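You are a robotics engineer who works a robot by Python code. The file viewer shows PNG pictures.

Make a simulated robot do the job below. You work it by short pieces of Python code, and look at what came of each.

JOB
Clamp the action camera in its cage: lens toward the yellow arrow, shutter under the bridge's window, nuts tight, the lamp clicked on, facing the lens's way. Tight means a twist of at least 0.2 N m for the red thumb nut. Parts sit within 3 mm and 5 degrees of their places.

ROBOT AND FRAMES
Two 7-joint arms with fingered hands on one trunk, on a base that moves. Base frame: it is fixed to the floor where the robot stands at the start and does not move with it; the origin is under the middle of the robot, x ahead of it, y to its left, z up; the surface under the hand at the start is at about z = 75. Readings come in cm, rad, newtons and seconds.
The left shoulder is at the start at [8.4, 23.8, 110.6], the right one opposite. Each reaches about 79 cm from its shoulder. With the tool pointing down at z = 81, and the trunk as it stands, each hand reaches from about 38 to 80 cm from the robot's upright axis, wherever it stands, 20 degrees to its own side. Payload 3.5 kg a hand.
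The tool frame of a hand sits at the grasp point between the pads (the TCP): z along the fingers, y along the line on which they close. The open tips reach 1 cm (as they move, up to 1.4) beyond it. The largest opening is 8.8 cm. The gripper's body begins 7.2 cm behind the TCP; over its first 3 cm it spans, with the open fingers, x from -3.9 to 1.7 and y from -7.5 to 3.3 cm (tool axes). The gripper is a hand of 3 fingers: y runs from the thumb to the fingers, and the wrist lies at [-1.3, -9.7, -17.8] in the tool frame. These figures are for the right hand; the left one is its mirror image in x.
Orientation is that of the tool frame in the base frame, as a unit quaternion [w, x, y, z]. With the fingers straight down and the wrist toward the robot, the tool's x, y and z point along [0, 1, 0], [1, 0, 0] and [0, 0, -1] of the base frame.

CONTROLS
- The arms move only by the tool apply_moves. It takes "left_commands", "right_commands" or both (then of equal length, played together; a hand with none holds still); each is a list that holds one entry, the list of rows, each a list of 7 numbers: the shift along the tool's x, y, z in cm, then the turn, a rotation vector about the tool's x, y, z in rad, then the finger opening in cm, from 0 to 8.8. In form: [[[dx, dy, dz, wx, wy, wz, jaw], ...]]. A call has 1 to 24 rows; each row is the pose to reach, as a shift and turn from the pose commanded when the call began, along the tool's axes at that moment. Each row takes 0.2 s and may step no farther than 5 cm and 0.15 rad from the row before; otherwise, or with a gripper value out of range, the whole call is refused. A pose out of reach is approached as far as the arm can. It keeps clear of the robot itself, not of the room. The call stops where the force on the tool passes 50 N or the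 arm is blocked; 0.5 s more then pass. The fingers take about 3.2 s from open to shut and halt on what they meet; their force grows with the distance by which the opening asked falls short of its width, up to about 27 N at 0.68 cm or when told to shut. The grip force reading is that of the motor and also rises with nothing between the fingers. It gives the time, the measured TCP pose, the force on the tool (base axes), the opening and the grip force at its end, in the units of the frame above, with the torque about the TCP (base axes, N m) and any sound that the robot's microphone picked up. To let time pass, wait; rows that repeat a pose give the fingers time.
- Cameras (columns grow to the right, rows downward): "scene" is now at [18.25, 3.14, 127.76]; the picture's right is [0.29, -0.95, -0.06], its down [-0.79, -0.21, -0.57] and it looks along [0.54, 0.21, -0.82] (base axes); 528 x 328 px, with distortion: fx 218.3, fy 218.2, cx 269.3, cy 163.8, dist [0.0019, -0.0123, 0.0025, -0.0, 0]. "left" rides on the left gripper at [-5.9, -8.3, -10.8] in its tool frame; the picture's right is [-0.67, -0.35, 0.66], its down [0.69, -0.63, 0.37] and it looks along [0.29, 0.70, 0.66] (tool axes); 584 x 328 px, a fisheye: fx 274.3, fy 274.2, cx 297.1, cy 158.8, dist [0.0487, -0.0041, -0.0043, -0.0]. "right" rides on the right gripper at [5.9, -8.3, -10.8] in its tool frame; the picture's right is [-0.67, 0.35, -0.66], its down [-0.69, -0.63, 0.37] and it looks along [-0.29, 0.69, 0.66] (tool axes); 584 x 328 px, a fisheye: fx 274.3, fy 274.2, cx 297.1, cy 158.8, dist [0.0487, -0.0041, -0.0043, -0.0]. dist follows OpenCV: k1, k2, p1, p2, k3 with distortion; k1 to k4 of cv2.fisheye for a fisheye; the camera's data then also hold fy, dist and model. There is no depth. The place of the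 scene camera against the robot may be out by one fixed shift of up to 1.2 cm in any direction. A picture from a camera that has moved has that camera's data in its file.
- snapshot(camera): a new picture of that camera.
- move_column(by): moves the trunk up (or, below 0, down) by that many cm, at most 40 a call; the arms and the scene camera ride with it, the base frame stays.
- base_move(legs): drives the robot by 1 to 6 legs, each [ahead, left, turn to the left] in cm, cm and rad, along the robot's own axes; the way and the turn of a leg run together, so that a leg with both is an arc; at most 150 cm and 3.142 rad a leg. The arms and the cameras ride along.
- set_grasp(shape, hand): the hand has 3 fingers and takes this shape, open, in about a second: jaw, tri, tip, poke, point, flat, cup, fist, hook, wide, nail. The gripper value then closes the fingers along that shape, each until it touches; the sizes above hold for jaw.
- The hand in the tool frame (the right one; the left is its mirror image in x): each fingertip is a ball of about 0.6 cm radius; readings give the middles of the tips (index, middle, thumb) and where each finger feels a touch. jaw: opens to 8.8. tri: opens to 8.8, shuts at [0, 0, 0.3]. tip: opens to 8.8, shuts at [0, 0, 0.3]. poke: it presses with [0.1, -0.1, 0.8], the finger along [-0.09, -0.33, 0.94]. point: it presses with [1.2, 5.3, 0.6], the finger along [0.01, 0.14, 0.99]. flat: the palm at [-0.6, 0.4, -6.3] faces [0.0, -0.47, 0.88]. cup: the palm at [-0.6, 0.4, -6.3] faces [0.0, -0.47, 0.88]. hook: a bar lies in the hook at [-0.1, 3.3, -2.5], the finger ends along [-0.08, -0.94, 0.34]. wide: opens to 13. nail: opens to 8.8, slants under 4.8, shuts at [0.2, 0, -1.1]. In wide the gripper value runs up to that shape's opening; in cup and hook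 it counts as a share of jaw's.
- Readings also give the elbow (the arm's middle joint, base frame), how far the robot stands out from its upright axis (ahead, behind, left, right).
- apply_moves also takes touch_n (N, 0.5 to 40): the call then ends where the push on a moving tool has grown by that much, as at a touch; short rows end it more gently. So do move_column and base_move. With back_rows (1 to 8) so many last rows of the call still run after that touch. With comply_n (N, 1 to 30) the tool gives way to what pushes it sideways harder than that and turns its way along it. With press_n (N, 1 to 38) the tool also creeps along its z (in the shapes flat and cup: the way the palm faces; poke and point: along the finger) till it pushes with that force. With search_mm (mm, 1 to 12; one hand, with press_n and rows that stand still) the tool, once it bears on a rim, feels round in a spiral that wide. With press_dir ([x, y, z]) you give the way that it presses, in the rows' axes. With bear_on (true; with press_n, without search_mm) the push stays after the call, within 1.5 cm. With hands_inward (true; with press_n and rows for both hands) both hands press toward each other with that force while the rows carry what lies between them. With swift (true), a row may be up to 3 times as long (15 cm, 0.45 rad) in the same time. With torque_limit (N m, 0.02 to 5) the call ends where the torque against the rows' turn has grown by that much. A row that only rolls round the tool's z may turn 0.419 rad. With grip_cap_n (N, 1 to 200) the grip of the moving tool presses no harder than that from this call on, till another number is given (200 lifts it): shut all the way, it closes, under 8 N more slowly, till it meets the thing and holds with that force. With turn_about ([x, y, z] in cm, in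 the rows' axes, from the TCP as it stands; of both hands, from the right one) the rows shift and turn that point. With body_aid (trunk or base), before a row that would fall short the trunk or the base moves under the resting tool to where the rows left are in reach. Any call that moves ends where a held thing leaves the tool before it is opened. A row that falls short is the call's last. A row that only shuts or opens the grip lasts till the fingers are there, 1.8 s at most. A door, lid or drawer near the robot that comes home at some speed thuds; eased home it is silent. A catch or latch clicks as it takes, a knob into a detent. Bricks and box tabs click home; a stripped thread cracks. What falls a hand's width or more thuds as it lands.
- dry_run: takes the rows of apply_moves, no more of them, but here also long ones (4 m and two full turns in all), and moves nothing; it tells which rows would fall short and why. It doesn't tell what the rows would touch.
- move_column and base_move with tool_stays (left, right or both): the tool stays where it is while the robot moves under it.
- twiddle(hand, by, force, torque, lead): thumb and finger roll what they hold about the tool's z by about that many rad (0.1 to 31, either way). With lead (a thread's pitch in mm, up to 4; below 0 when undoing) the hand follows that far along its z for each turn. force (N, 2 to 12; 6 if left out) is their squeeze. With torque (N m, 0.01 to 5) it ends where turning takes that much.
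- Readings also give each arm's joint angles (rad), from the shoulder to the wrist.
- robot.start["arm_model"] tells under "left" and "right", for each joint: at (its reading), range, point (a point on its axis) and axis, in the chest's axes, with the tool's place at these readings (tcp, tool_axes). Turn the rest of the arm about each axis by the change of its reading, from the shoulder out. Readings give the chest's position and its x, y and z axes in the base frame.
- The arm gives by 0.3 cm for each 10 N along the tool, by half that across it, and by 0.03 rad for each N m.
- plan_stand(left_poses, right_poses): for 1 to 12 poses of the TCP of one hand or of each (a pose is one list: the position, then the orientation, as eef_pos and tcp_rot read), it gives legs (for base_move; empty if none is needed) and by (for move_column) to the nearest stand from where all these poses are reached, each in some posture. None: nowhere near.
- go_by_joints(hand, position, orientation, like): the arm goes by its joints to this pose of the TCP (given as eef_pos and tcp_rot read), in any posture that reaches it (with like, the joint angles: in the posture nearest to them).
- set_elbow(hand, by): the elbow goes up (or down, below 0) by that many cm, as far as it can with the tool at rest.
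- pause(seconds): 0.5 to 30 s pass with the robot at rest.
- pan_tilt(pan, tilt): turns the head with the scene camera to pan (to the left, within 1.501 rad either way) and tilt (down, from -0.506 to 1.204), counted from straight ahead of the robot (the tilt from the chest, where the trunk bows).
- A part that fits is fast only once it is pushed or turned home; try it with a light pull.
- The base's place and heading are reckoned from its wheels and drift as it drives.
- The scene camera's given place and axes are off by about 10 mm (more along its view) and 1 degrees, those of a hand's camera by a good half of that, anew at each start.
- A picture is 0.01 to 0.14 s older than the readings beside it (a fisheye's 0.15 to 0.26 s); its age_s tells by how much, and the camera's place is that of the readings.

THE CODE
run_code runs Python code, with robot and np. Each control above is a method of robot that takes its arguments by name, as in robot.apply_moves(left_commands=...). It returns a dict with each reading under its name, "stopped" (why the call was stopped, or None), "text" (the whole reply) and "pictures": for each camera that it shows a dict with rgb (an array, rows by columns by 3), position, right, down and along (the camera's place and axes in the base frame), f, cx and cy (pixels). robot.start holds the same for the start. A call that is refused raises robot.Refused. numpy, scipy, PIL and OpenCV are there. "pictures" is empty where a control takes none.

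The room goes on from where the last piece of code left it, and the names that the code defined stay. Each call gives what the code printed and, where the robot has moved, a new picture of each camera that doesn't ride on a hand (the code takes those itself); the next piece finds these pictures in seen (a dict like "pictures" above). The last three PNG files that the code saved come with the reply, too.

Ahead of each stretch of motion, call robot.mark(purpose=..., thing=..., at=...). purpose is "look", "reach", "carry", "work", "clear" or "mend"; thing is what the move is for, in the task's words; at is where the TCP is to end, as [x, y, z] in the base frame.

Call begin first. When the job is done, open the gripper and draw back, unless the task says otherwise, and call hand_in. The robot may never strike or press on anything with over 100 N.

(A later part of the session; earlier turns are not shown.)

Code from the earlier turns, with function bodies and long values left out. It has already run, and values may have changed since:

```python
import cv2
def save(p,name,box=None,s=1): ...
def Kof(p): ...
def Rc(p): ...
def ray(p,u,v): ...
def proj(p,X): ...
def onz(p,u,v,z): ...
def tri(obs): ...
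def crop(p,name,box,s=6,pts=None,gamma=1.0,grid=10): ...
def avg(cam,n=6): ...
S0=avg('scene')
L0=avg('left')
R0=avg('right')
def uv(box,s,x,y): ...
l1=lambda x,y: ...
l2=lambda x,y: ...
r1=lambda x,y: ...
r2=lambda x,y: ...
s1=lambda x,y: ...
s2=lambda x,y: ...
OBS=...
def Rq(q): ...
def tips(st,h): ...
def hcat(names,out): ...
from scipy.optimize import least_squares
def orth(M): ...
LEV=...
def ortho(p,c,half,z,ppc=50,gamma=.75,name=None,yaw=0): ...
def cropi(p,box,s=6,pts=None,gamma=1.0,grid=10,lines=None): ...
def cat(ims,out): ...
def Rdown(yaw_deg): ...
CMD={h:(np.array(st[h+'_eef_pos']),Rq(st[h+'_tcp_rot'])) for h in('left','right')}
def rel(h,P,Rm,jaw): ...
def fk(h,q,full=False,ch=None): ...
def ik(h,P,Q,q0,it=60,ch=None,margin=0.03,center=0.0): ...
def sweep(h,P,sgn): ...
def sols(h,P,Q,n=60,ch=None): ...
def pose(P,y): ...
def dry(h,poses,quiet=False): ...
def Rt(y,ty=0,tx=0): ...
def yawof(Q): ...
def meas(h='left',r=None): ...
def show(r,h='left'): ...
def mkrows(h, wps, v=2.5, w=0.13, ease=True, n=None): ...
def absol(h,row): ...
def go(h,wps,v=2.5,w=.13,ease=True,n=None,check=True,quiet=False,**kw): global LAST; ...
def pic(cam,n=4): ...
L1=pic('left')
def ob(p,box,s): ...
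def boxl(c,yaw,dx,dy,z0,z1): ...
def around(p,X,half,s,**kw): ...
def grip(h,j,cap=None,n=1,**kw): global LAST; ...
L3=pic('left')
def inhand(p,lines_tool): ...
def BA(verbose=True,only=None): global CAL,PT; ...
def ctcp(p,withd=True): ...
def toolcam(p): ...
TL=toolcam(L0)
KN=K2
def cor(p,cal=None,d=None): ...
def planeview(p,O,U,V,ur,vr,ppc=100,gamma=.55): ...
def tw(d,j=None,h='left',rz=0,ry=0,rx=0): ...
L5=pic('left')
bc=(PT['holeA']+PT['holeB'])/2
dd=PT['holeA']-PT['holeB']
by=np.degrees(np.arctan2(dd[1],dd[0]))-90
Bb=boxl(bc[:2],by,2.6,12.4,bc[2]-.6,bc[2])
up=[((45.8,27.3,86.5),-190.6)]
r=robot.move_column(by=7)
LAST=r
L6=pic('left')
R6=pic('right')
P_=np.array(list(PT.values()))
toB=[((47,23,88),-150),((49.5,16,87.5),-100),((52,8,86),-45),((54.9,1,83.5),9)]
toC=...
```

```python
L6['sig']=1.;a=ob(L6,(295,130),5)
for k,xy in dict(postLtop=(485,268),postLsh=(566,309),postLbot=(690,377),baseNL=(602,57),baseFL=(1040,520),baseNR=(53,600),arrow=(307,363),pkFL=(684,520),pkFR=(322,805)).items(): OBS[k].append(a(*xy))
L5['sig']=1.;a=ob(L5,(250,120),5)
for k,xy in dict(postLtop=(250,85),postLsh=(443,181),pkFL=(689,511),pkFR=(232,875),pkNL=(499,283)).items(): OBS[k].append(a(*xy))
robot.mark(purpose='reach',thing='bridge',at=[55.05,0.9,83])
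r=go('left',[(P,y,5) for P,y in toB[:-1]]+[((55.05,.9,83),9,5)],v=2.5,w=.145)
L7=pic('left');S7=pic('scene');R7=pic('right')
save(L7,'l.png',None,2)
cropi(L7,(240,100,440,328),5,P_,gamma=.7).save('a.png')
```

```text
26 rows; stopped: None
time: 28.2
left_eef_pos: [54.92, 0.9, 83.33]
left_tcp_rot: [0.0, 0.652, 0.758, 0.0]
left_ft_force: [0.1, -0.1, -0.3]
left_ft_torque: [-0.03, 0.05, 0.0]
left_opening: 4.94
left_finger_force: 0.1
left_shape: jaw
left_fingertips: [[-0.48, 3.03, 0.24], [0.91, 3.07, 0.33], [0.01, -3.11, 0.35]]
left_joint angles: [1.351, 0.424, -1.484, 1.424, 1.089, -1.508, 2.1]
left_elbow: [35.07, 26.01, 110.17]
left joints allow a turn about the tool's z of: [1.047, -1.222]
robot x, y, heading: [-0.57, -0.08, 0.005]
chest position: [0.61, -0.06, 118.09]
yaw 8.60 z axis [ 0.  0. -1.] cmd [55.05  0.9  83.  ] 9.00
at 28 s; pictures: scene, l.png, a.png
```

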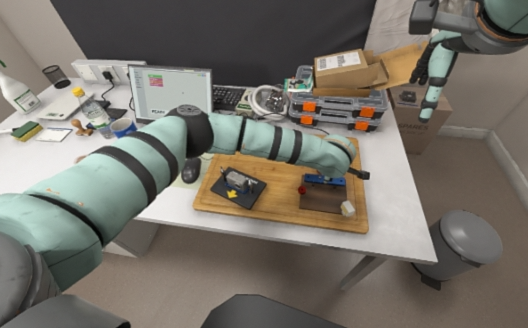

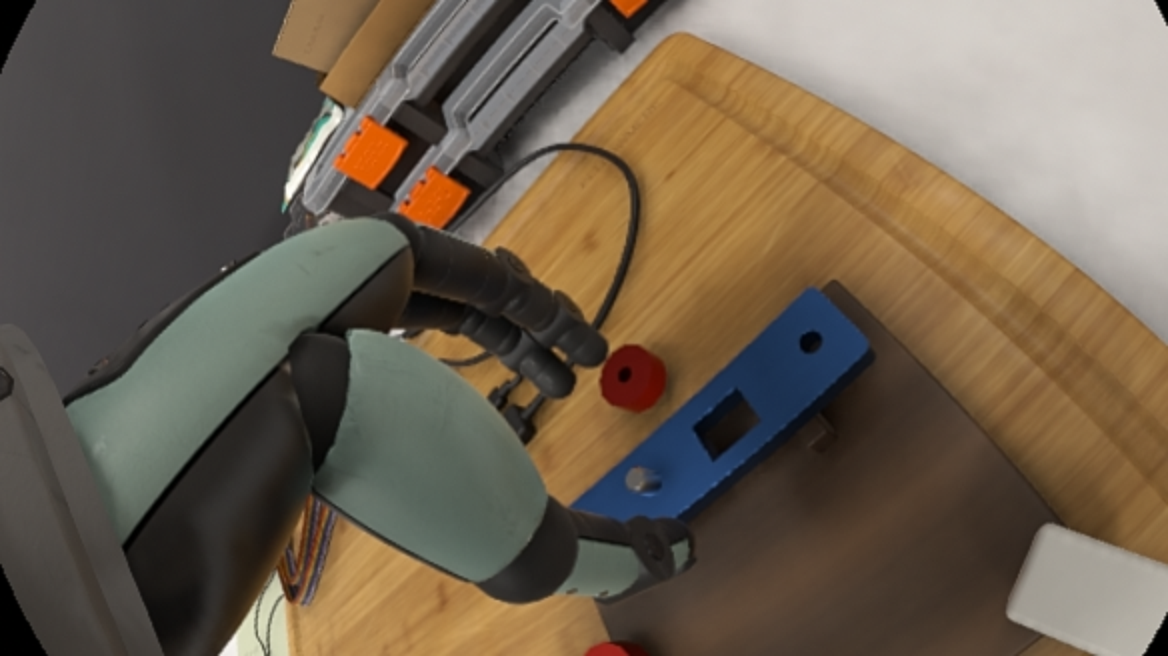

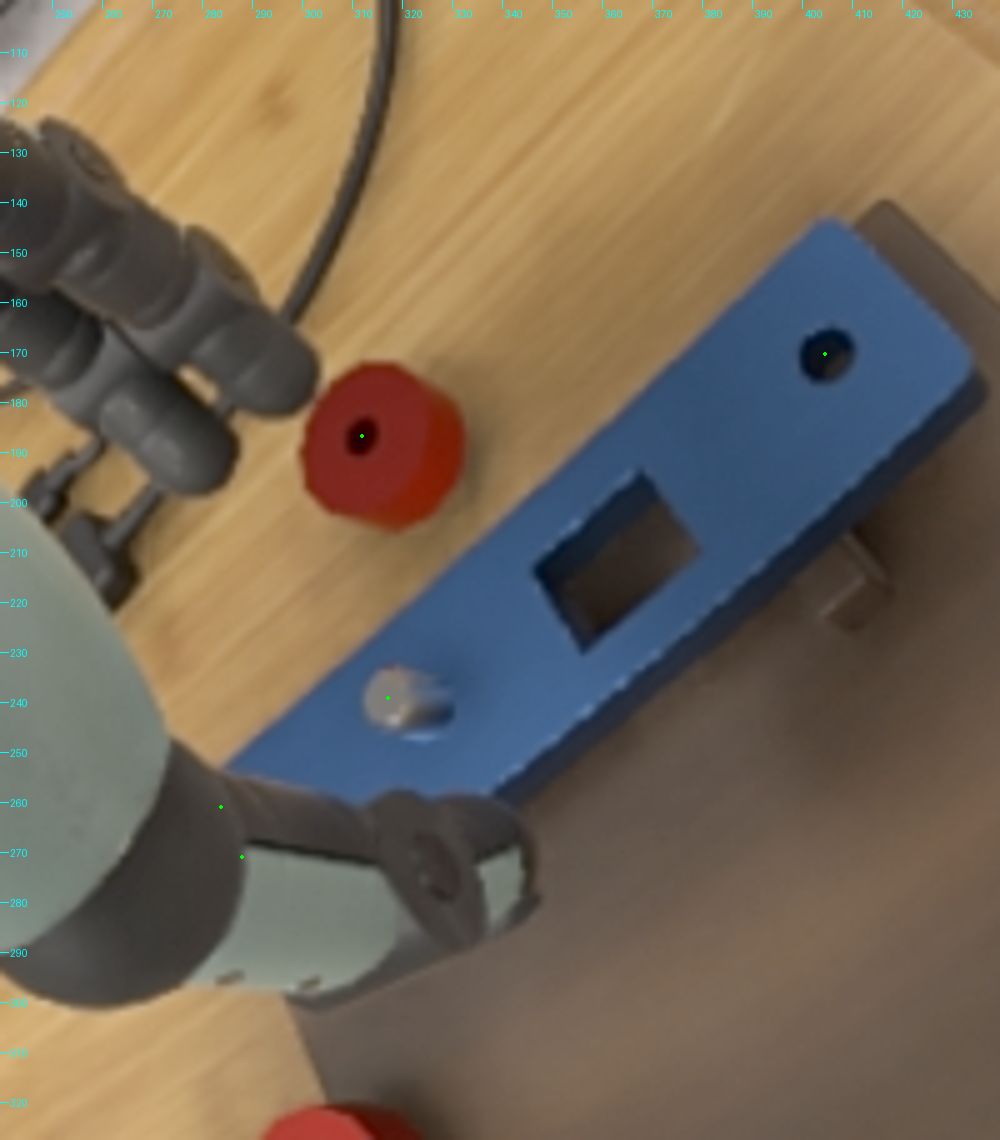

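```python
L7['sig']=.7;a=ob(L7,(240,100),5)
OBS['holeB'].append(a(827,355));OBS['nutF'].append(a(361,437));OBS['pin'].append(a(387,698))
OBS['w1']=[a(641,469),l1(845,205),r1(515,628)];OBS['w2']=[a(703,549),l1(890,222),r1(495,668)]
OBS['w3']=[a(584,655),l1(862,281),r1(448,640)];OBS['w4']=[a(531,571),l1(812,262),r1(470,606),ob(L1,(460,80),6)(677,134)]
LEV[0]=['holeA','holeB','w1','w2','w3','w4']
t=ob(TL,(240,100),5);ft=np.array(LAST['left_fingertips'])
KN+=[(*t(272,370),ft[0],1.5),(*t(191,449),ft[1],1.5)]
BA()
P,Q=ctcp(L7)
for k in('holeA','holeB','pin','w1','w2','w3','w4','nutF'): print(k,Q.T@(PT[k]-P))
print([np.round(proj(cor(p),X)[0]-[u,v],1) for p,u,v,X,s in KN])
zt=(Q.T@(PT['holeB']-P))[2]
cat([planeview(toolcam(L7),(0,0,zt),(-1,0,0),(0,-1,0),(-5,7),(-2.5,2.5),90)],'a.png')
```

```text
cost 35.35171600509749 353
scene [ 0.135  1.254 -0.441 -0.013 -0.021 -0.01 ] [0.371 0.274 0.174 0.006 0.007 0.005]
left [-0.071 -0.23   0.951  0.001 -0.004 -0.001] [0.08  0.081 0.11  0.005 0.004 0.003]
right [ 0.009 -0.192 -0.517 -0.001 -0.008  0.009] [0.135 0.124 0.234 0.005 0.006 0.004]
  left [ 36.15  27.04 118.99] [-0.038 -0.039  0.05   0.001  0.001 -0.001]
  right [ 38.07  -2.83 120.26] [-0.092  0.035  0.002 -0.    -0.002 -0.   ]
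  scene [ 18.25   3.14 127.76] [-0.01  -0.004 -0.002 -0.    -0.001 -0.   ]
  left [52.32 10.25 95.75] [ 0.026 -0.084 -0.034  0.001  0.001  0.   ]
  left [47.4  -5.88 94.19] [ 0.038 -0.024 -0.026  0.     0.    -0.   ]
  left [55.   31.59 94.14] [ 0.112  0.049 -0.092 -0.001  0.001  0.   ]
  left [55.14 32.69 98.71] [-0.141 -0.041  0.094  0.    -0.002  0.   ]
  left [54.78 31.87 92.85] [ 0.087 -0.013 -0.029 -0.001 -0.     0.001]
  left [55.12 32.68 91.81] [-0.043 -0.024  0.025  0.    -0.    -0.   ]
  left [ -5.9  -8.3 -10.8] [-0.  0. -0.  0. -0. -0.]
  right [  5.9  -8.3 -10.8] [ 0. -0. -0. -0.  0.  0.]
  right [ 38.1   -2.88 120.23] [ 0.037 -0.017  0.019  0.     0.001  0.001]
holeA [54.19  5.98 79.78] [0.1  0.08 0.15] [(0.1, -0.1), (-0.1, 0.3), (-0.1, -0.1), (-0.4, 0.0)]
holeB [55.75 -3.87 79.79] [0.13 0.09 0.16] [(-0.0, 0.1), (0.1, 0.1), (-0.2, -0.2), (0.0, 0.0)]
nutF [59.91  2.95 78.33] [0.12 0.09 0.17] [(0.2, 0.0), (0.1, -0.0), (-0.0, -0.4), (-0.0, 0.3), (0.0, -0.0)]
nutN [49.64  6.86 79.03] [0.11 0.08 0.19] [(-0.0, -0.1), (0.0, 0.1), (-0.2, -0.0)]
mat1 [44.19  6.26 77.17] [0.1  0.09 0.19] [(0.0, -0.0), (-0.0, -0.1), (0.0, 0.2)]
pin [54.74  2.51 80.63] [0.1  0.08 0.14] [(0.2, 0.1), (0.4, -0.4), (-0.2, 0.2), (-0.1, -0.2), (0.1, 0.2)]
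shutter [61.32 14.69 81.9 ] [0.13 0.09 0.18] [(-0.1, 0.0), (-0.4, -0.1), (0.2, 0.0), (0.1, -0.4)]
baseFR [49.11 18.18 78.27] [0.08 0.08 0.13] [(0.0, -0.0), (-0.1, 0.1), (-0.1, -0.3)]
baseFL [51.79 32.71 78.26] [0.09 0.07 0.13] [(-0.3, -0.1), (0.1, -0.1), (0.3, 0.2), (-0.2, -0.3), (-0.2, 0.1)]
baseNL [41.82 34.48 78.26] [0.1  0.08 0.13] [(-0.3, -0.1), (-0.2, 0.1), (-0.1, 0.1), (-0.5, 0.1)]
baseNR [39.16 20.   78.25] [0.09 0.09 0.13] [(0.1, 0.0), (-0.3, -0.5), (-0.4, 0.3)]
arrow [40.56 27.24 78.27] [0.1  0.08 0.13] [(0.0, -0.3), (-0.2, 0.3), (0.2, -0.3)]
postRtop [44.58 21.43 85.21] [0.07 0.07 0.1 ] [(0.3, 0.2), (-0.2, 0.0), (0.3, -0.9)]
postLtop [46.4  31.25 85.21] [0.08 0.06 0.1 ] [(-0.2, 0.1), (0.1, -0.0), (0.2, -0.3), (0.3, 0.1), (-0.5, -0.3), (0.1, 0.2)]
postRsh [44.58 21.43 82.93] [0.07 0.07 0.11] [(-0.1, -0.2), (-0.0, 0.2), (-0.3, -0.4)]
postLsh [46.39 31.25 82.94] [0.08 0.06 0.11] [(0.3, -0.3), (-0.0, -0.1), (0.4, -0.0), (0.2, -0.2), (0.1, 0.2), (-0.3, 0.1)]
postRbot [44.58 21.43 78.28] [0.07 0.07 0.13] [(-0.1, 0.2), (0.3, -0.3), (0.1, 0.6)]
postLbot [46.41 31.25 78.3 ] [0.08 0.06 0.13] [(0.4, 0.2), (0.4, 0.7), (0.3, 0.1), (0.1, -0.2)]
mat2 [56.16  8.14 77.45] [0.12 0.09 0.24] [(0.3, -0.1), (-0.2, 0.0), (-0.1, 0.0)]
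pkFL [47.97 29.68 78.92] [0.08 0.06 0.12] [(0.1, 0.2), (-0.5, 0.0), (-0.1, -0.3), (0.5, 0.2), (-1.3, 0.0)]
pkFR [46.53 22.43 78.91] [0.07 0.07 0.12] [(-0.0, 0.1), (-0.2, 0.4), (-0.1, 0.0), (-0.7, 0.3), (0.0, -0.1), (0.1, 0.5)]
pkNL [44.38 30.24 78.95] [0.09 0.07 0.13] [(-0.3, 0.6), (0.6, 0.1), (0.2, 0.4), (1.4, -1.1)]
w1 [55.93 -1.27 79.79] [0.13 0.09 0.15] [(-0.2, 0.2), (-0.7, -0.1), (0.1, 1.6)]
w2 [54.64 -1.52 79.78] [0.12 0.08 0.15] [(-0.4, -0.1), (0.2, 0.2), (0.2, 0.3)]
w3 [54.3   0.28 79.78] [0.11 0.08 0.15] [(0.2, -0.2), (0.3, -0.1), (-0.4, -0.5)]
w4 [55.61  0.51 79.78] [0.11 0.08 0.15] [(0.2, -0.2), (-0.0, -0.3), (-0.5, -0.4), (0.3, 0.2)]
holeA [4.831 0.199 3.567]
holeB [-5.141  0.261  3.559]
pin [1.311 0.212 2.714]
w1 [-2.603  0.824  3.56 ]
w2 [-2.657 -0.488  3.57 ]
w3 [-0.819 -0.558  3.567]
w4 [-0.795  0.778  3.569]
nutF [0.97  5.398 5.002]
[array([-0.3,  0.7]), array([0.2, 0.6]), array([0.3, 0.2]), array([ 1.9, -0.2]), array([1.2, 0.6]), array([ 0.3, -0.5]), array([-0.1, -1. ]), array([-0.1, -0.8]), array([-2.7, -5.7]), array([ 0.7, -0.2]), array([-0.8,  0.7]), array([ 1. , -3.8]), array([-0.8,  0.8]), array([0.5, 0.6]), array([ 0.1, -0.2]), array([ 0.8, -0. ]), array([-0.6,  0.9]), array([0.8, 0.7])]
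at 28 s; pictures: a.png
```

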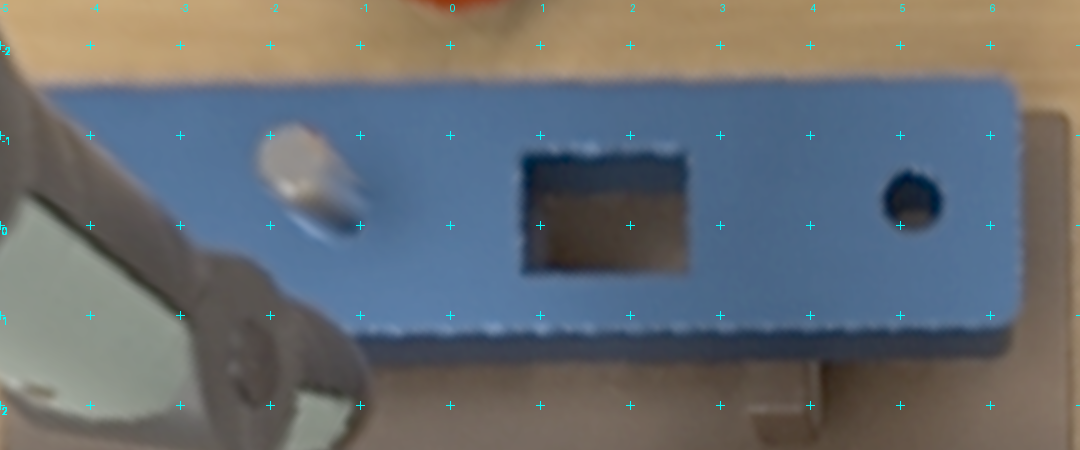

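```python
W=[tw((-.18,.25,1.5),4.4,rz=-.4),tw((-.18,.25,3.63),3.9,rz=-.4)]
robot.mark(purpose='reach',thing='bridge',at=W[-1][0].round(2).tolist())
r=go('left',W,v=1.0,quiet=True);print(r['stopped'],r['left_ft_force'],r['left_eef_pos'])
L8a=pic('left')
r=grip('left',0,14)
L8=pic('left')
cat([planeview(toolcam(p),(0,0,-.06),(-1,0,0),(0,-1,0),(-4,7),(-2.5,2.5),75) for p in (L8a,L8)],'a.png')
cat([cropi(p,(240,110,430,300),4,gamma=.7) for p in(L8a,L8)],'b.png')
```

```text
None [0.2, -0.5, 0.4] [55.23, 1.02, 79.6]
stopped None
time: 31.7
left_eef_pos: [55.24, 1.02, 79.59]
left_tcp_rot: [-0.001, 0.648, 0.761, -0.002]
left_ft_force: [-0.2, -0.3, 0.0]
left_mean force: [-0.22, -0.22, 0.23]
left_ft_torque: [0.02, 0.0, -0.02]
left_opening: 2.18
left_finger_force: 13.7
left_shape: jaw
left_fingertips: [[-0.52, 1.76, 0.31], [0.88, 1.73, 0.42], [-0.03, -1.8, 0.21]]
left_touch: [[-0.47, 1.3, 0.34], [0.91, 1.34, 0.43], [0.0, -1.52, 0.23]]
left_joint angles: [1.297, 0.365, -1.504, 1.312, 1.012, -1.431, 2.072]
left_elbow: [34.19, 24.93, 107.91]
left joints allow a turn about the tool's z of: [0.873, -1.047]
robot x, y, heading: [-0.57, -0.08, 0.005]
chest position: [0.62, -0.06, 118.09]
yaw 9.17 z axis [-0.004 -0.002 -1.   ] cmd [55.325  0.761 79.37 ] 9.40
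at 32 s; pictures: scene, a.png, b.png
```

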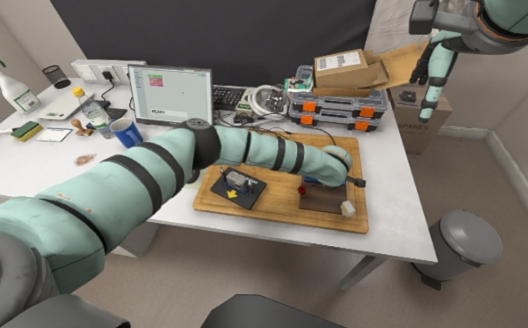

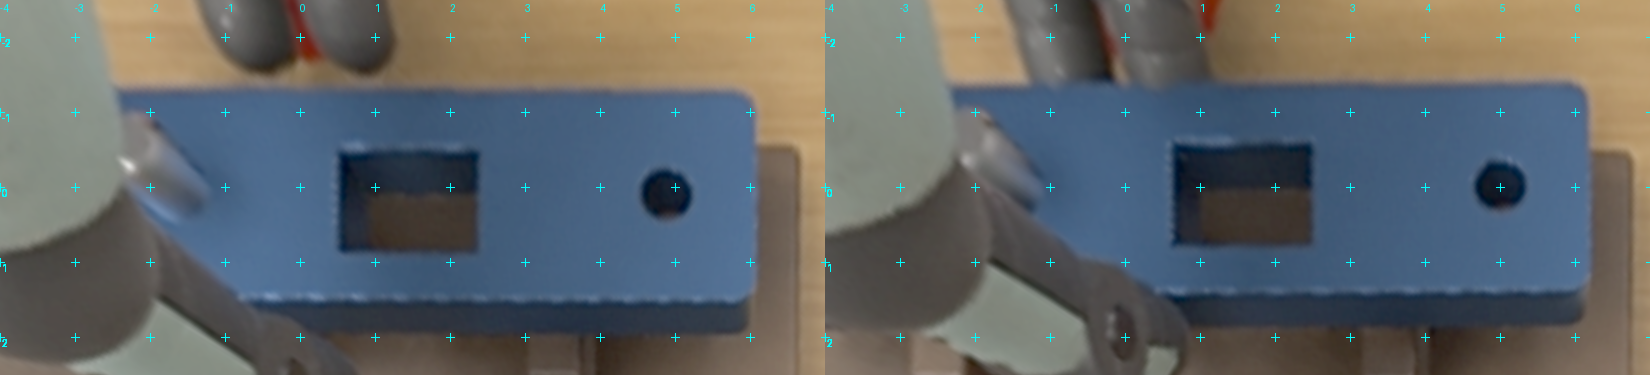

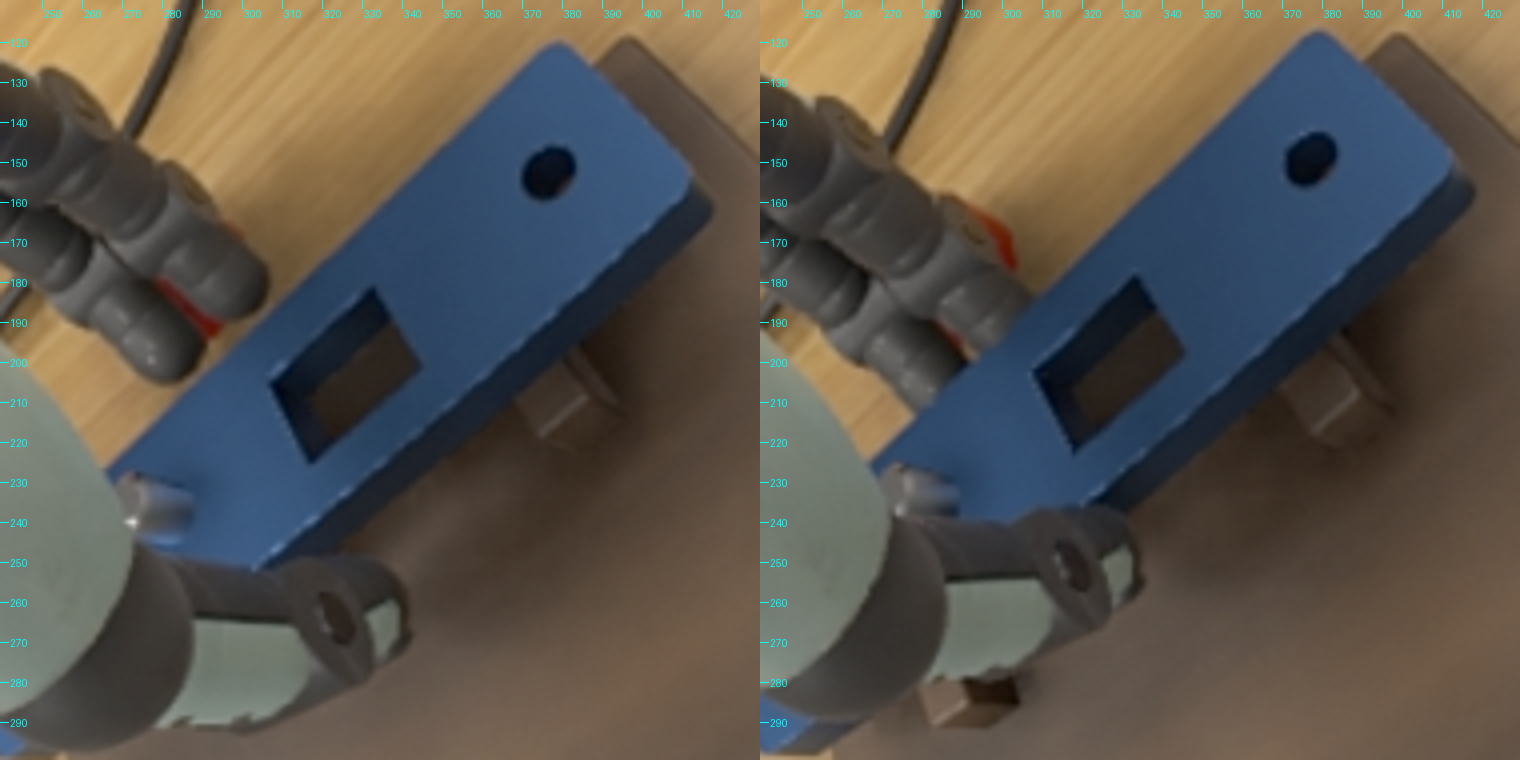

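```python
W=[((55.2,1.2,83),7,0),((53.2,9,86.2),-45,0),((50.5,17,87.3),-100,0),((47.6,23.5,87.3),-152,0),((45.8,26.12,86.4),-190.1,0)]
robot.mark(purpose='carry',thing='bridge',at=[45.8,26.12,86.4])
r=go('left',W,v=2.2,w=.14)
L9=pic('left',6);S9=pic('scene');R9=pic('right')
P_=np.array(list(PT.values()))
save(L9,'l.png',None,2)
cropi(L9,(230,100,510,328),5,P_,gamma=.7).save('a.png')
cat([around(S9,[45.5,26.3,84],30,12,gamma=.7),cropi(R9,(0,70,70,170),7,gamma=.7)],'b.png')
```

```text
32 rows; stopped: None
time: 39.4
left_eef_pos: [45.8, 26.37, 86.57]
left_tcp_rot: [0.0, -0.641, 0.767, 0.001]
left_ft_force: [-0.4, 0.8, -0.5]
left_ft_torque: [-0.04, 0.0, 0.03]
left_opening: 2.15
left_finger_force: 14.0
left_shape: jaw
left_fingertips: [[-0.51, 1.65, 0.36], [0.9, 1.7, 0.3], [0.12, -1.91, 0.26]]
left_touch: [[-0.47, 1.33, 0.3], [0.87, 1.3, 0.3], [0.07, -1.46, 0.17]]
left_joint angles: [1.292, 0.853, -1.381, 1.278, 2.66, -2.32, -1.778]
left_elbow: [31.99, 38.45, 113.78]
left joints allow a turn about the tool's z of: [1.745, -2.443]
robot x, y, heading: [-0.57, -0.08, 0.005]
chest position: [0.58, 0.04, 118.09]
yaw 169.77 z axis [-0.001  0.002 -1.   ] cmd [45.8  26.12 86.4 ] 169.90
box (205, 145, 265, 205) 12
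at 39 s; pictures: scene, l.png, a.png, b.png
```

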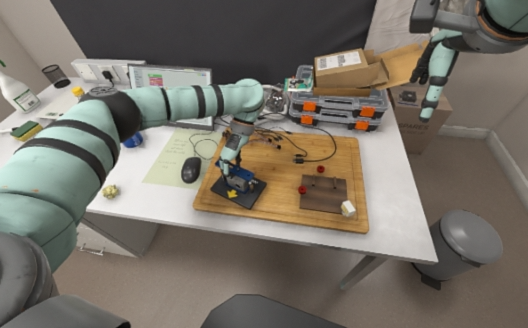

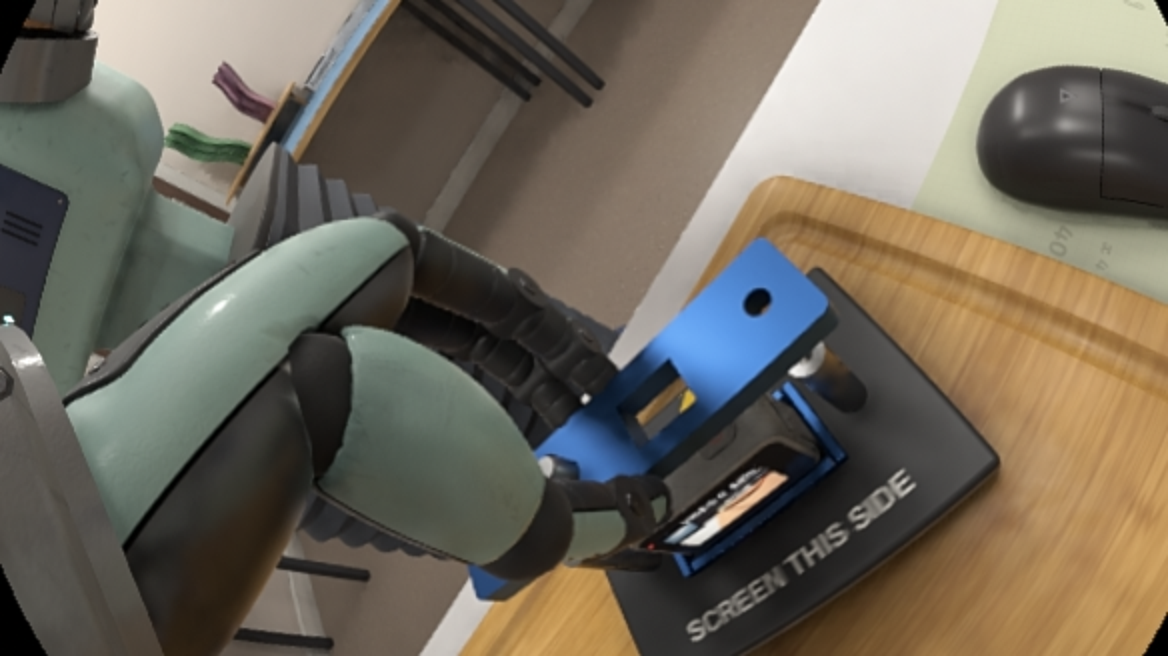

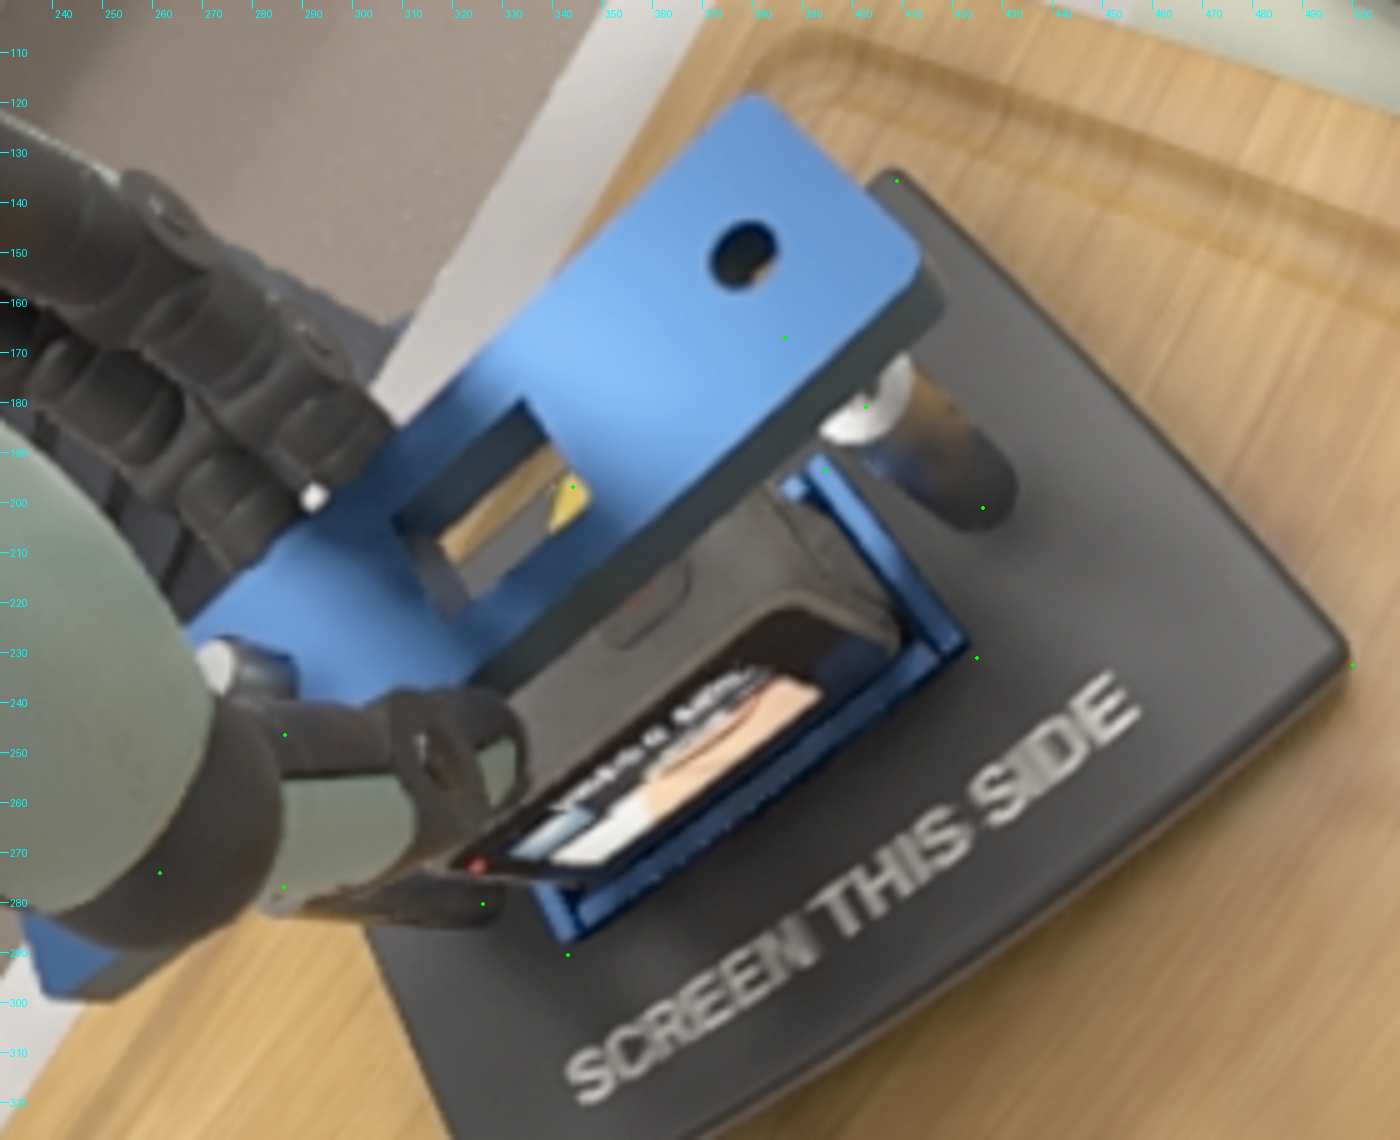

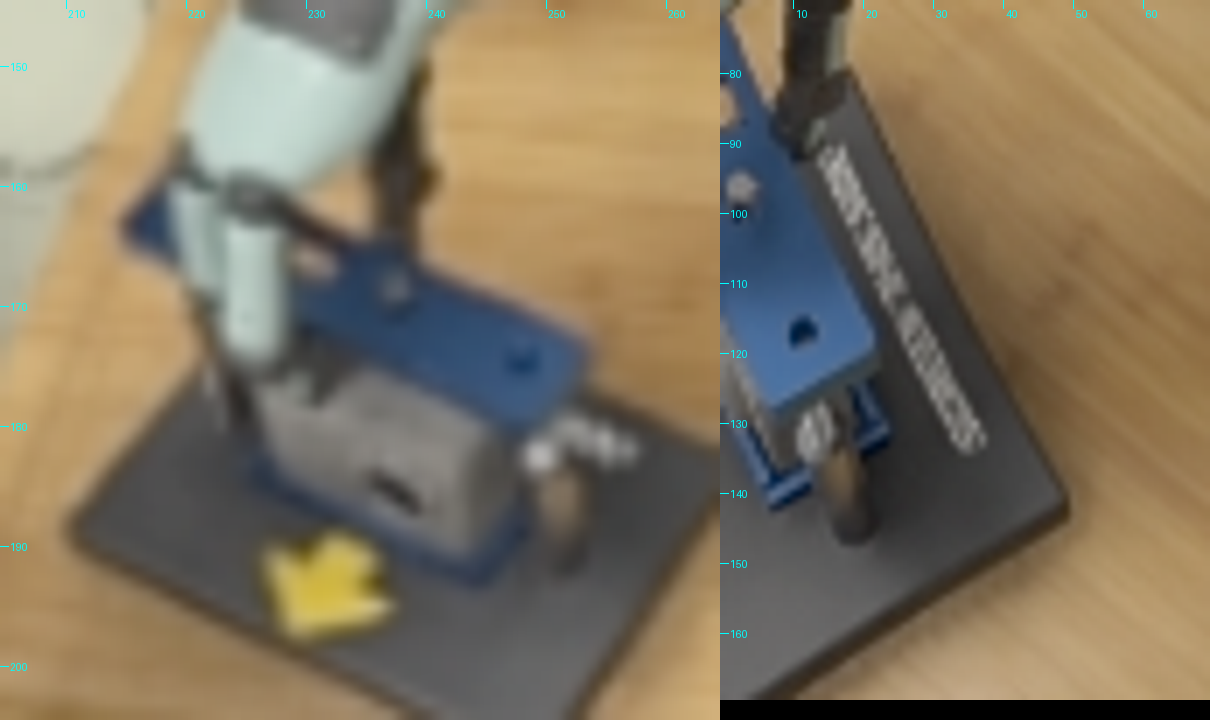

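```python
from scipy.ndimage import map_coordinates, gaussian_filter
def seg(a,b,n=12):
    a=np.array(a,float);b=np.array(b,float); return np.linspace(a,b,n),np.tile((b-a)/np.linalg.norm(b-a),(n,1))
def circ(c,r,a0=0,a1=360,n=16):
    t=np.radians(np.linspace(a0,a1,n,endpoint=False)); return np.array(c)+r*np.stack([np.cos(t),np.sin(t),0*t],1),np.stack([-np.sin(t),np.cos(t),0*t],1)
def join(L): return np.vstack([a for a,b in L]),np.vstack([b for a,b in L])
def find_edges(p,Xw,Tw,rng_=3,thr=4,mask=None):
    c=cor(p);u=proj(c,Xw);t=proj(c,Xw+.01*Tw)-u;t/=np.linalg.norm(t,axis=1)[:,None];nn=np.stack([-t[:,1],t[:,0]],1)
    s=np.arange(-rng_,rng_+.01,.1);Pp=u[:,None]+s[None,:,None]*nn[:,None]
    im=p['rgb'].astype(float)
    pr=np.stack([np.mean([map_coordinates(im[...,k],[Pp[...,1]+o*t[:,1:2],Pp[...,0]+o*t[:,0:1]],order=3,mode='nearest') for o in(-1,0,1)],0) for k in range(3)],-1)
    g=np.linalg.norm(np.gradient(gaussian_filter(pr,(0,4,0),mode='nearest'),axis=1),axis=2)*10
    i=g.argmax(1);ok=(g.max(1)>thr)&(i>2)&(i<len(s)-3)&(u[:,0]>2)&(u[:,1]>2)&(u[:,0]<im.shape[1]-3)&(u[:,1]<im.shape[0]-3)
    if mask: ok&=mask(u)
    return u+s[i][:,None]*nn,nn,ok
def edgefit(p,model,x0,sig,rngs=(4,2.5,1.5,1.5),mask=None):
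    x=np.array(x0,float);x0=x.copy();c=cor(p)
    for rg in rngs:
        e,nn,ok=find_edges(c,*model(x),rg,mask=mask)
        f=lambda x:np.r_[(((proj(c,model(x)[0])-e)*nn).sum(1))[ok]/.4,(x-x0)/sig]
        s=least_squares(f,x,loss='soft_l1',x_scale=sig);x=s.x
    sd=np.sqrt(np.diag(np.linalg.inv(s.jac.T@s.jac)))
    print('fit',x.round(3),'\n sd',sd.round(3),'n',ok.sum(),'rms px %.2f'%(.4*np.sqrt(np.mean(s.fun[:ok.sum()]**2))))
    return x
def posed(M,x):
    Rm=cv2.Rodrigues(np.array(x[3:6],float))[0]; return M[0]@Rm.T+x[:3],M[1]@Rm.T
def bridge(x):
    hw,hl,th,hr=x[6:10]
    return posed(join([seg((-5.8,hw,0),(-1.3,hw,0),14),seg((1.4,hw,0),(2.3,hw,0),5),seg((-5.8,-hw,0),(-.8,-hw,0),14),seg((-5.8,-hw,th),(-.6,-hw,th),14),
      seg((-hl,-1,0),(-hl,1,0),8),circ((-5,0,0),hr),seg((hl,-1.1,0),(hl,-.4,0),6),seg((5,-hw,0),(5.8,-hw,0),5),seg((3.6,-hw,th),(5.8,-hw,th),8)]),x)
T9=toolcam(L9)
xb=edgefit(T9,bridge,[0,0,-.06,0,0,0,1.4,6.2,.7,.33],np.array([1,1,1,.1,.1,.1,.02,.02,.2,.05]))
L9['sig']=.8;a=ob(L9,(230,100),5)
for k,xy in dict(baseNL=(897,165),baseFL=(1353,654),pkFL=(971,642),pkFR=(560,947),pkNL=(819,451),postLsh=(864,396),postLbot=(980,492)).items(): OBS[k].append(a(*xy))
BA(False,['postLtop','postRtop','postLsh','postLbot','pkFL','pkFR','pkNL','baseNL','baseFL'])
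P,Q=ctcp(L9);print(P,L9['d'])
for k in('postLtop','postRtop'): print(k,Q.T@(PT[k]-P))
print(posed((np.array([[-5,0,xb[8]],[5,0,xb[8]]]),np.zeros((2,3))),xb)[0])
cropi(T9,(230,110,430,310),5,bridge(xb)[0],gamma=.7).save('a.png')
```

```text
fit [ 0.016 -0.025 -0.026  0.003  0.012 -0.007  1.413  6.198  0.854  0.342] 
 sd [0.009 0.039 0.051 0.02  0.007 0.004 0.022 0.012 0.037 0.007] n 90 rms px 0.22
cost 39.70038137798844 373
scene [ 0.141  1.243 -0.448 -0.013 -0.021 -0.01 ] [0.371 0.274 0.174 0.005 0.007 0.005]
left [-0.073 -0.247  0.961 -0.    -0.004 -0.   ] [0.079 0.08  0.108 0.005 0.004 0.003]
right [ 0.014 -0.199 -0.527 -0.001 -0.008  0.009] [0.136 0.124 0.235 0.005 0.006 0.004]
baseFL [51.78 32.72 78.29] [0.08 0.07 0.13] [(-0.3, -0.1), (0.1, -0.1), (0.3, 0.2), (-0.1, -0.2), (-0.2, 0.2), (-0.1, -0.2)]
baseNL [41.82 34.51 78.28] [0.1  0.08 0.13] [(-0.4, -0.1), (-0.3, 0.1), (0.1, -0.1), (-0.3, -0.1), (-0.5, 0.4)]
postRtop [44.57 21.45 85.23] [0.07 0.06 0.1 ] [(0.3, 0.2), (-0.2, 0.0), (0.3, -0.9)]
postLtop [46.39 31.26 85.24] [0.08 0.06 0.09] [(-0.3, 0.1), (0.1, -0.0), (0.2, -0.2), (0.3, 0.1), (-0.5, -0.3), (0.0, 0.1)]
postLsh [46.38 31.26 82.96] [0.08 0.06 0.1 ] [(0.3, -0.3), (-0.0, -0.1), (0.5, 0.2), (0.3, -0.0), (0.2, 0.3), (-0.1, 0.3), (-0.4, -1.0)]
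postLbot [46.39 31.27 78.32] [0.08 0.06 0.13] [(0.4, 0.2), (0.4, 0.7), (0.3, -0.0), (0.1, -0.3), (-0.0, 0.5)]
pkFL [47.95 29.69 78.96] [0.08 0.06 0.12] [(-0.1, 0.0), (-0.4, 0.0), (-0.2, -0.4), (0.4, 0.1), (-1.4, -0.1), (0.4, 0.4)]
pkFR [46.52 22.43 78.95] [0.07 0.07 0.12] [(-0.2, 0.2), (-0.1, 0.3), (-0.1, 0.0), (-0.8, 0.4), (-0.2, -0.1), (-0.0, 0.6), (0.5, -0.4)]
pkNL [44.35 30.26 78.99] [0.09 0.07 0.13] [(-0.5, 0.3), (0.6, 0.2), (0.1, 0.1), (1.2, -1.4), (0.3, 0.8)]
[45.66  26.579 86.612] [ 0.047 -0.064 -0.122 -0.003  0.001 -0.   ]
postLtop [-4.734  0.102  1.372]
postRtop [5.245 0.179 1.375]
[[-4.973  0.009  0.889]
 [ 5.026 -0.065  0.766]]
at 39 s; pictures: a.png
```

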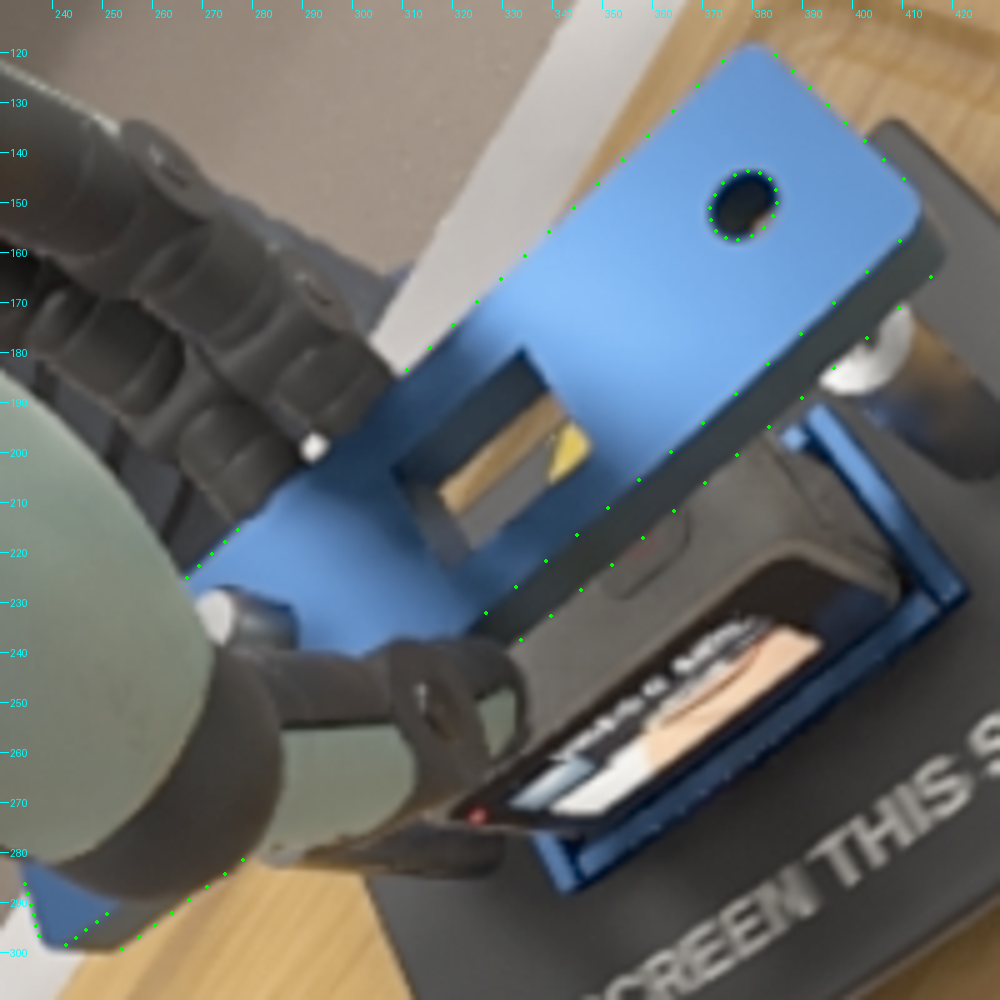

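```python
# cage model in tool-like axes: x toward right post, y toward arrow, z down, origin at base top
def cage_model(full,camxy=(-5.9,-8.3)):
    def m(x):
        bl,bw,pl,pw,ph,pr,sh_=x[6:13]
        L_=[seg((-bl,-4.5,0),(-bl,4.3,0),16),seg((-6.8,-bw,0),(2,-bw,0),16),seg((bl,-3,0),(bl,-.3,0),8),
            seg((-pl,-1.3,-ph),(-pl,.3,-ph),6),seg((-3,-pw,0),(3,-pw,0),14),seg((-3,-pw,-ph),(3,-pw,-ph),14),seg((pl,-1.6,-ph),(pl,-1.0,-ph),4),
            circ((-5,0,-sh_),pr,*((0,60,4) if full else (-90,10,6))),
            seg((-5-pr*.99,pr*.13,-.3),(-5-pr*.99,pr*.13,-4),8)]
        if full: L_+=[circ((-5,0,-sh_),pr,150,360,12),seg((-7,bw,0),(-4,bw,0),6),circ((-5,0,-6.93),.25,0,180,6)]
        return posed(join(L_),x)
    return m
def cage0(p):
    P,Q=ctcp(p); c=(PT['postRbot']+PT['postLbot'])/2; ex=PT['postRbot']-PT['postLbot'];ex[2]=0;ex/=np.linalg.norm(ex);ez=np.array([0,0,-1.])
    return np.r_[Q.T@(c-P),cv2.Rodrigues(Q.T@np.array([ex,np.cross(ez,ex),ez]).T)[0].ravel()]
dims=[7.35,5.0,3.68,1.75,.65,.6,4.65]
for p in(L3,L5,L6,L9):
    x0=np.r_[cage0(p),dims];print('x0 ',x0[:6])
    xc=edgefit(toolcam(p),cage_model(p is not L9),x0,np.array([.2,.2,.05,.003,.003,.05,.1,.1,.05,.05,.1,.1,.05]),rngs=(2.5,2,1.5))
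cropi(T9,(290,120,510,328),5,cage_model(False)(xc)[0],gamma=.7).save('a.png')
```

```text
x0  [ 1.093  0.253  4.924 -0.005  0.    -0.003]
fit [ 1.108  0.243  4.973 -0.006 -0.003 -0.007  7.43   5.132  3.662  1.687  0.637  0.644  4.718] 
 sd [0.016 0.031 0.044 0.003 0.002 0.002 0.018 0.025 0.012 0.019 0.024 0.007 0.021] n 110 rms px 0.29
x0  [ 0.857 -0.022  3.368 -0.002 -0.088 -0.002]
fit [ 0.867  0.062  3.418 -0.013 -0.09  -0.006  7.459  5.038  3.675  1.745  0.661  0.655  4.686] 
 sd [0.019 0.036 0.049 0.004 0.001 0.001 0.022 0.031 0.013 0.021 0.02  0.008 0.019] n 111 rms px 0.28
x0  [ 0.207 -0.022 10.302 -0.004 -0.088  0.001]
fit [ 0.201 -0.027 10.353 -0.009 -0.09  -0.003  7.428  5.122  3.573  1.573  0.233  0.647  4.748] 
 sd [0.016 0.031 0.068 0.003 0.002 0.002 0.021 0.024 0.018 0.02  0.047 0.008 0.035] n 114 rms px 0.31
x0  [ 0.255  0.143  8.3   -0.     0.     0.008]
fit [ 0.254  0.169  8.274 -0.002 -0.008  0.004  7.429  5.16   3.71   1.584  0.199  0.628  4.631] 
 sd [0.014 0.051 0.055 0.003 0.003 0.002 0.019 0.046 0.018 0.042 0.049 0.011 0.054] n 92 rms px 0.53
at 39 s; pictures: a.png
```

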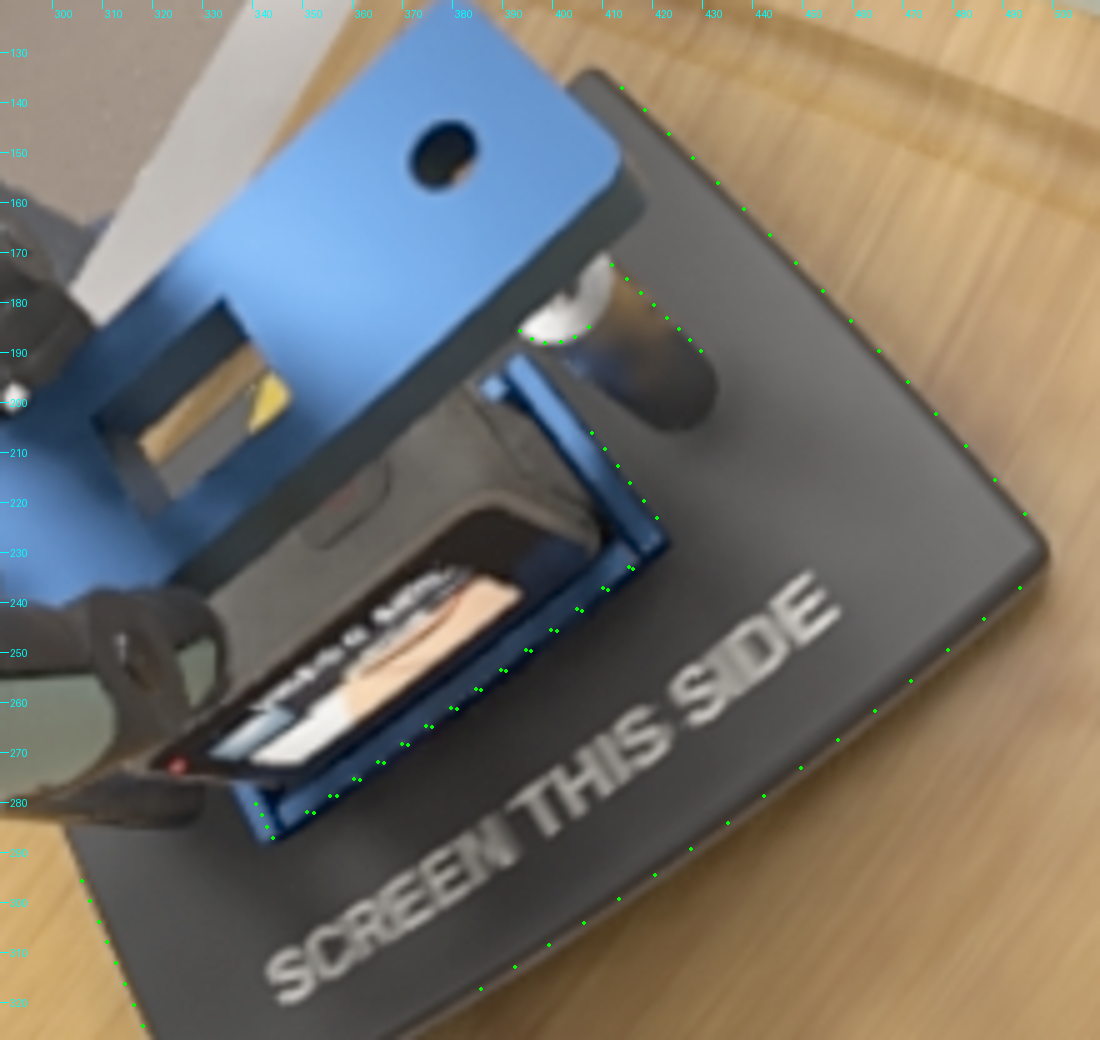

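```python
W=[tw((.25,.17,.2),rz=.55),tw((.25,.17,3.1),rz=.55)]
robot.mark(purpose='carry',thing='bridge',at=W[-1][0].round(2).tolist())
r=go('left',W,v=.14,w=.005,ease=False,touch_n=2)
L10=pic('left',6);S10=pic('scene');R10=pic('right')
cropi(L10,(230,100,510,328),5,gamma=.7).save('a.png')
cat([around(S10,[45.5,26.3,84],30,12,gamma=.7),cropi(R10,(0,70,70,170),7,gamma=.7)],'b.png')
```

```text
24 rows; stopped: stopped in row 9 (left hand): the force on the tool changed by as much as was asked; the commanded pose now lies on the row's line, as far along as the tool got
time: 41.8
left_eef_pos: [45.68, 26.11, 85.94]
left_tcp_rot: [0.0, -0.638, 0.77, 0.001]
left_ft_force: [0.2, 0.1, -1.6]
left_ft_torque: [-0.01, -0.02, 0.02]
left_opening: 2.16
left_finger_force: 14.1
left_shape: jaw
left_fingertips: [[-0.51, 1.65, 0.36], [0.9, 1.7, 0.3], [-0.03, -1.89, 0.25]]
left_touch: [[-0.51, 1.24, 0.31], [0.92, 1.3, 0.3], [-0.01, -1.51, 0.15]]
left_joint angles: [1.279, 0.841, -1.377, 1.276, 2.642, -2.311, -1.784]
left_elbow: [32.15, 38.42, 112.76]
left joints allow a turn about the tool's z of: [1.745, -2.443]
robot x, y, heading: [-0.57, -0.08, 0.005]
chest position: [0.6, 0.05, 118.09]
stopped in row 9 (left hand): the force on the tool changed by as much as was asked; the commanded pose now lies on the row's line, as far along as the tool got
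yaw 169.29 z axis [-0.001  0.002 -1.   ] cmd [45.68 26.11 85.94] 169.29
box (205, 145, 265, 205) 12
at 42 s; pictures: scene, a.png, b.png
```

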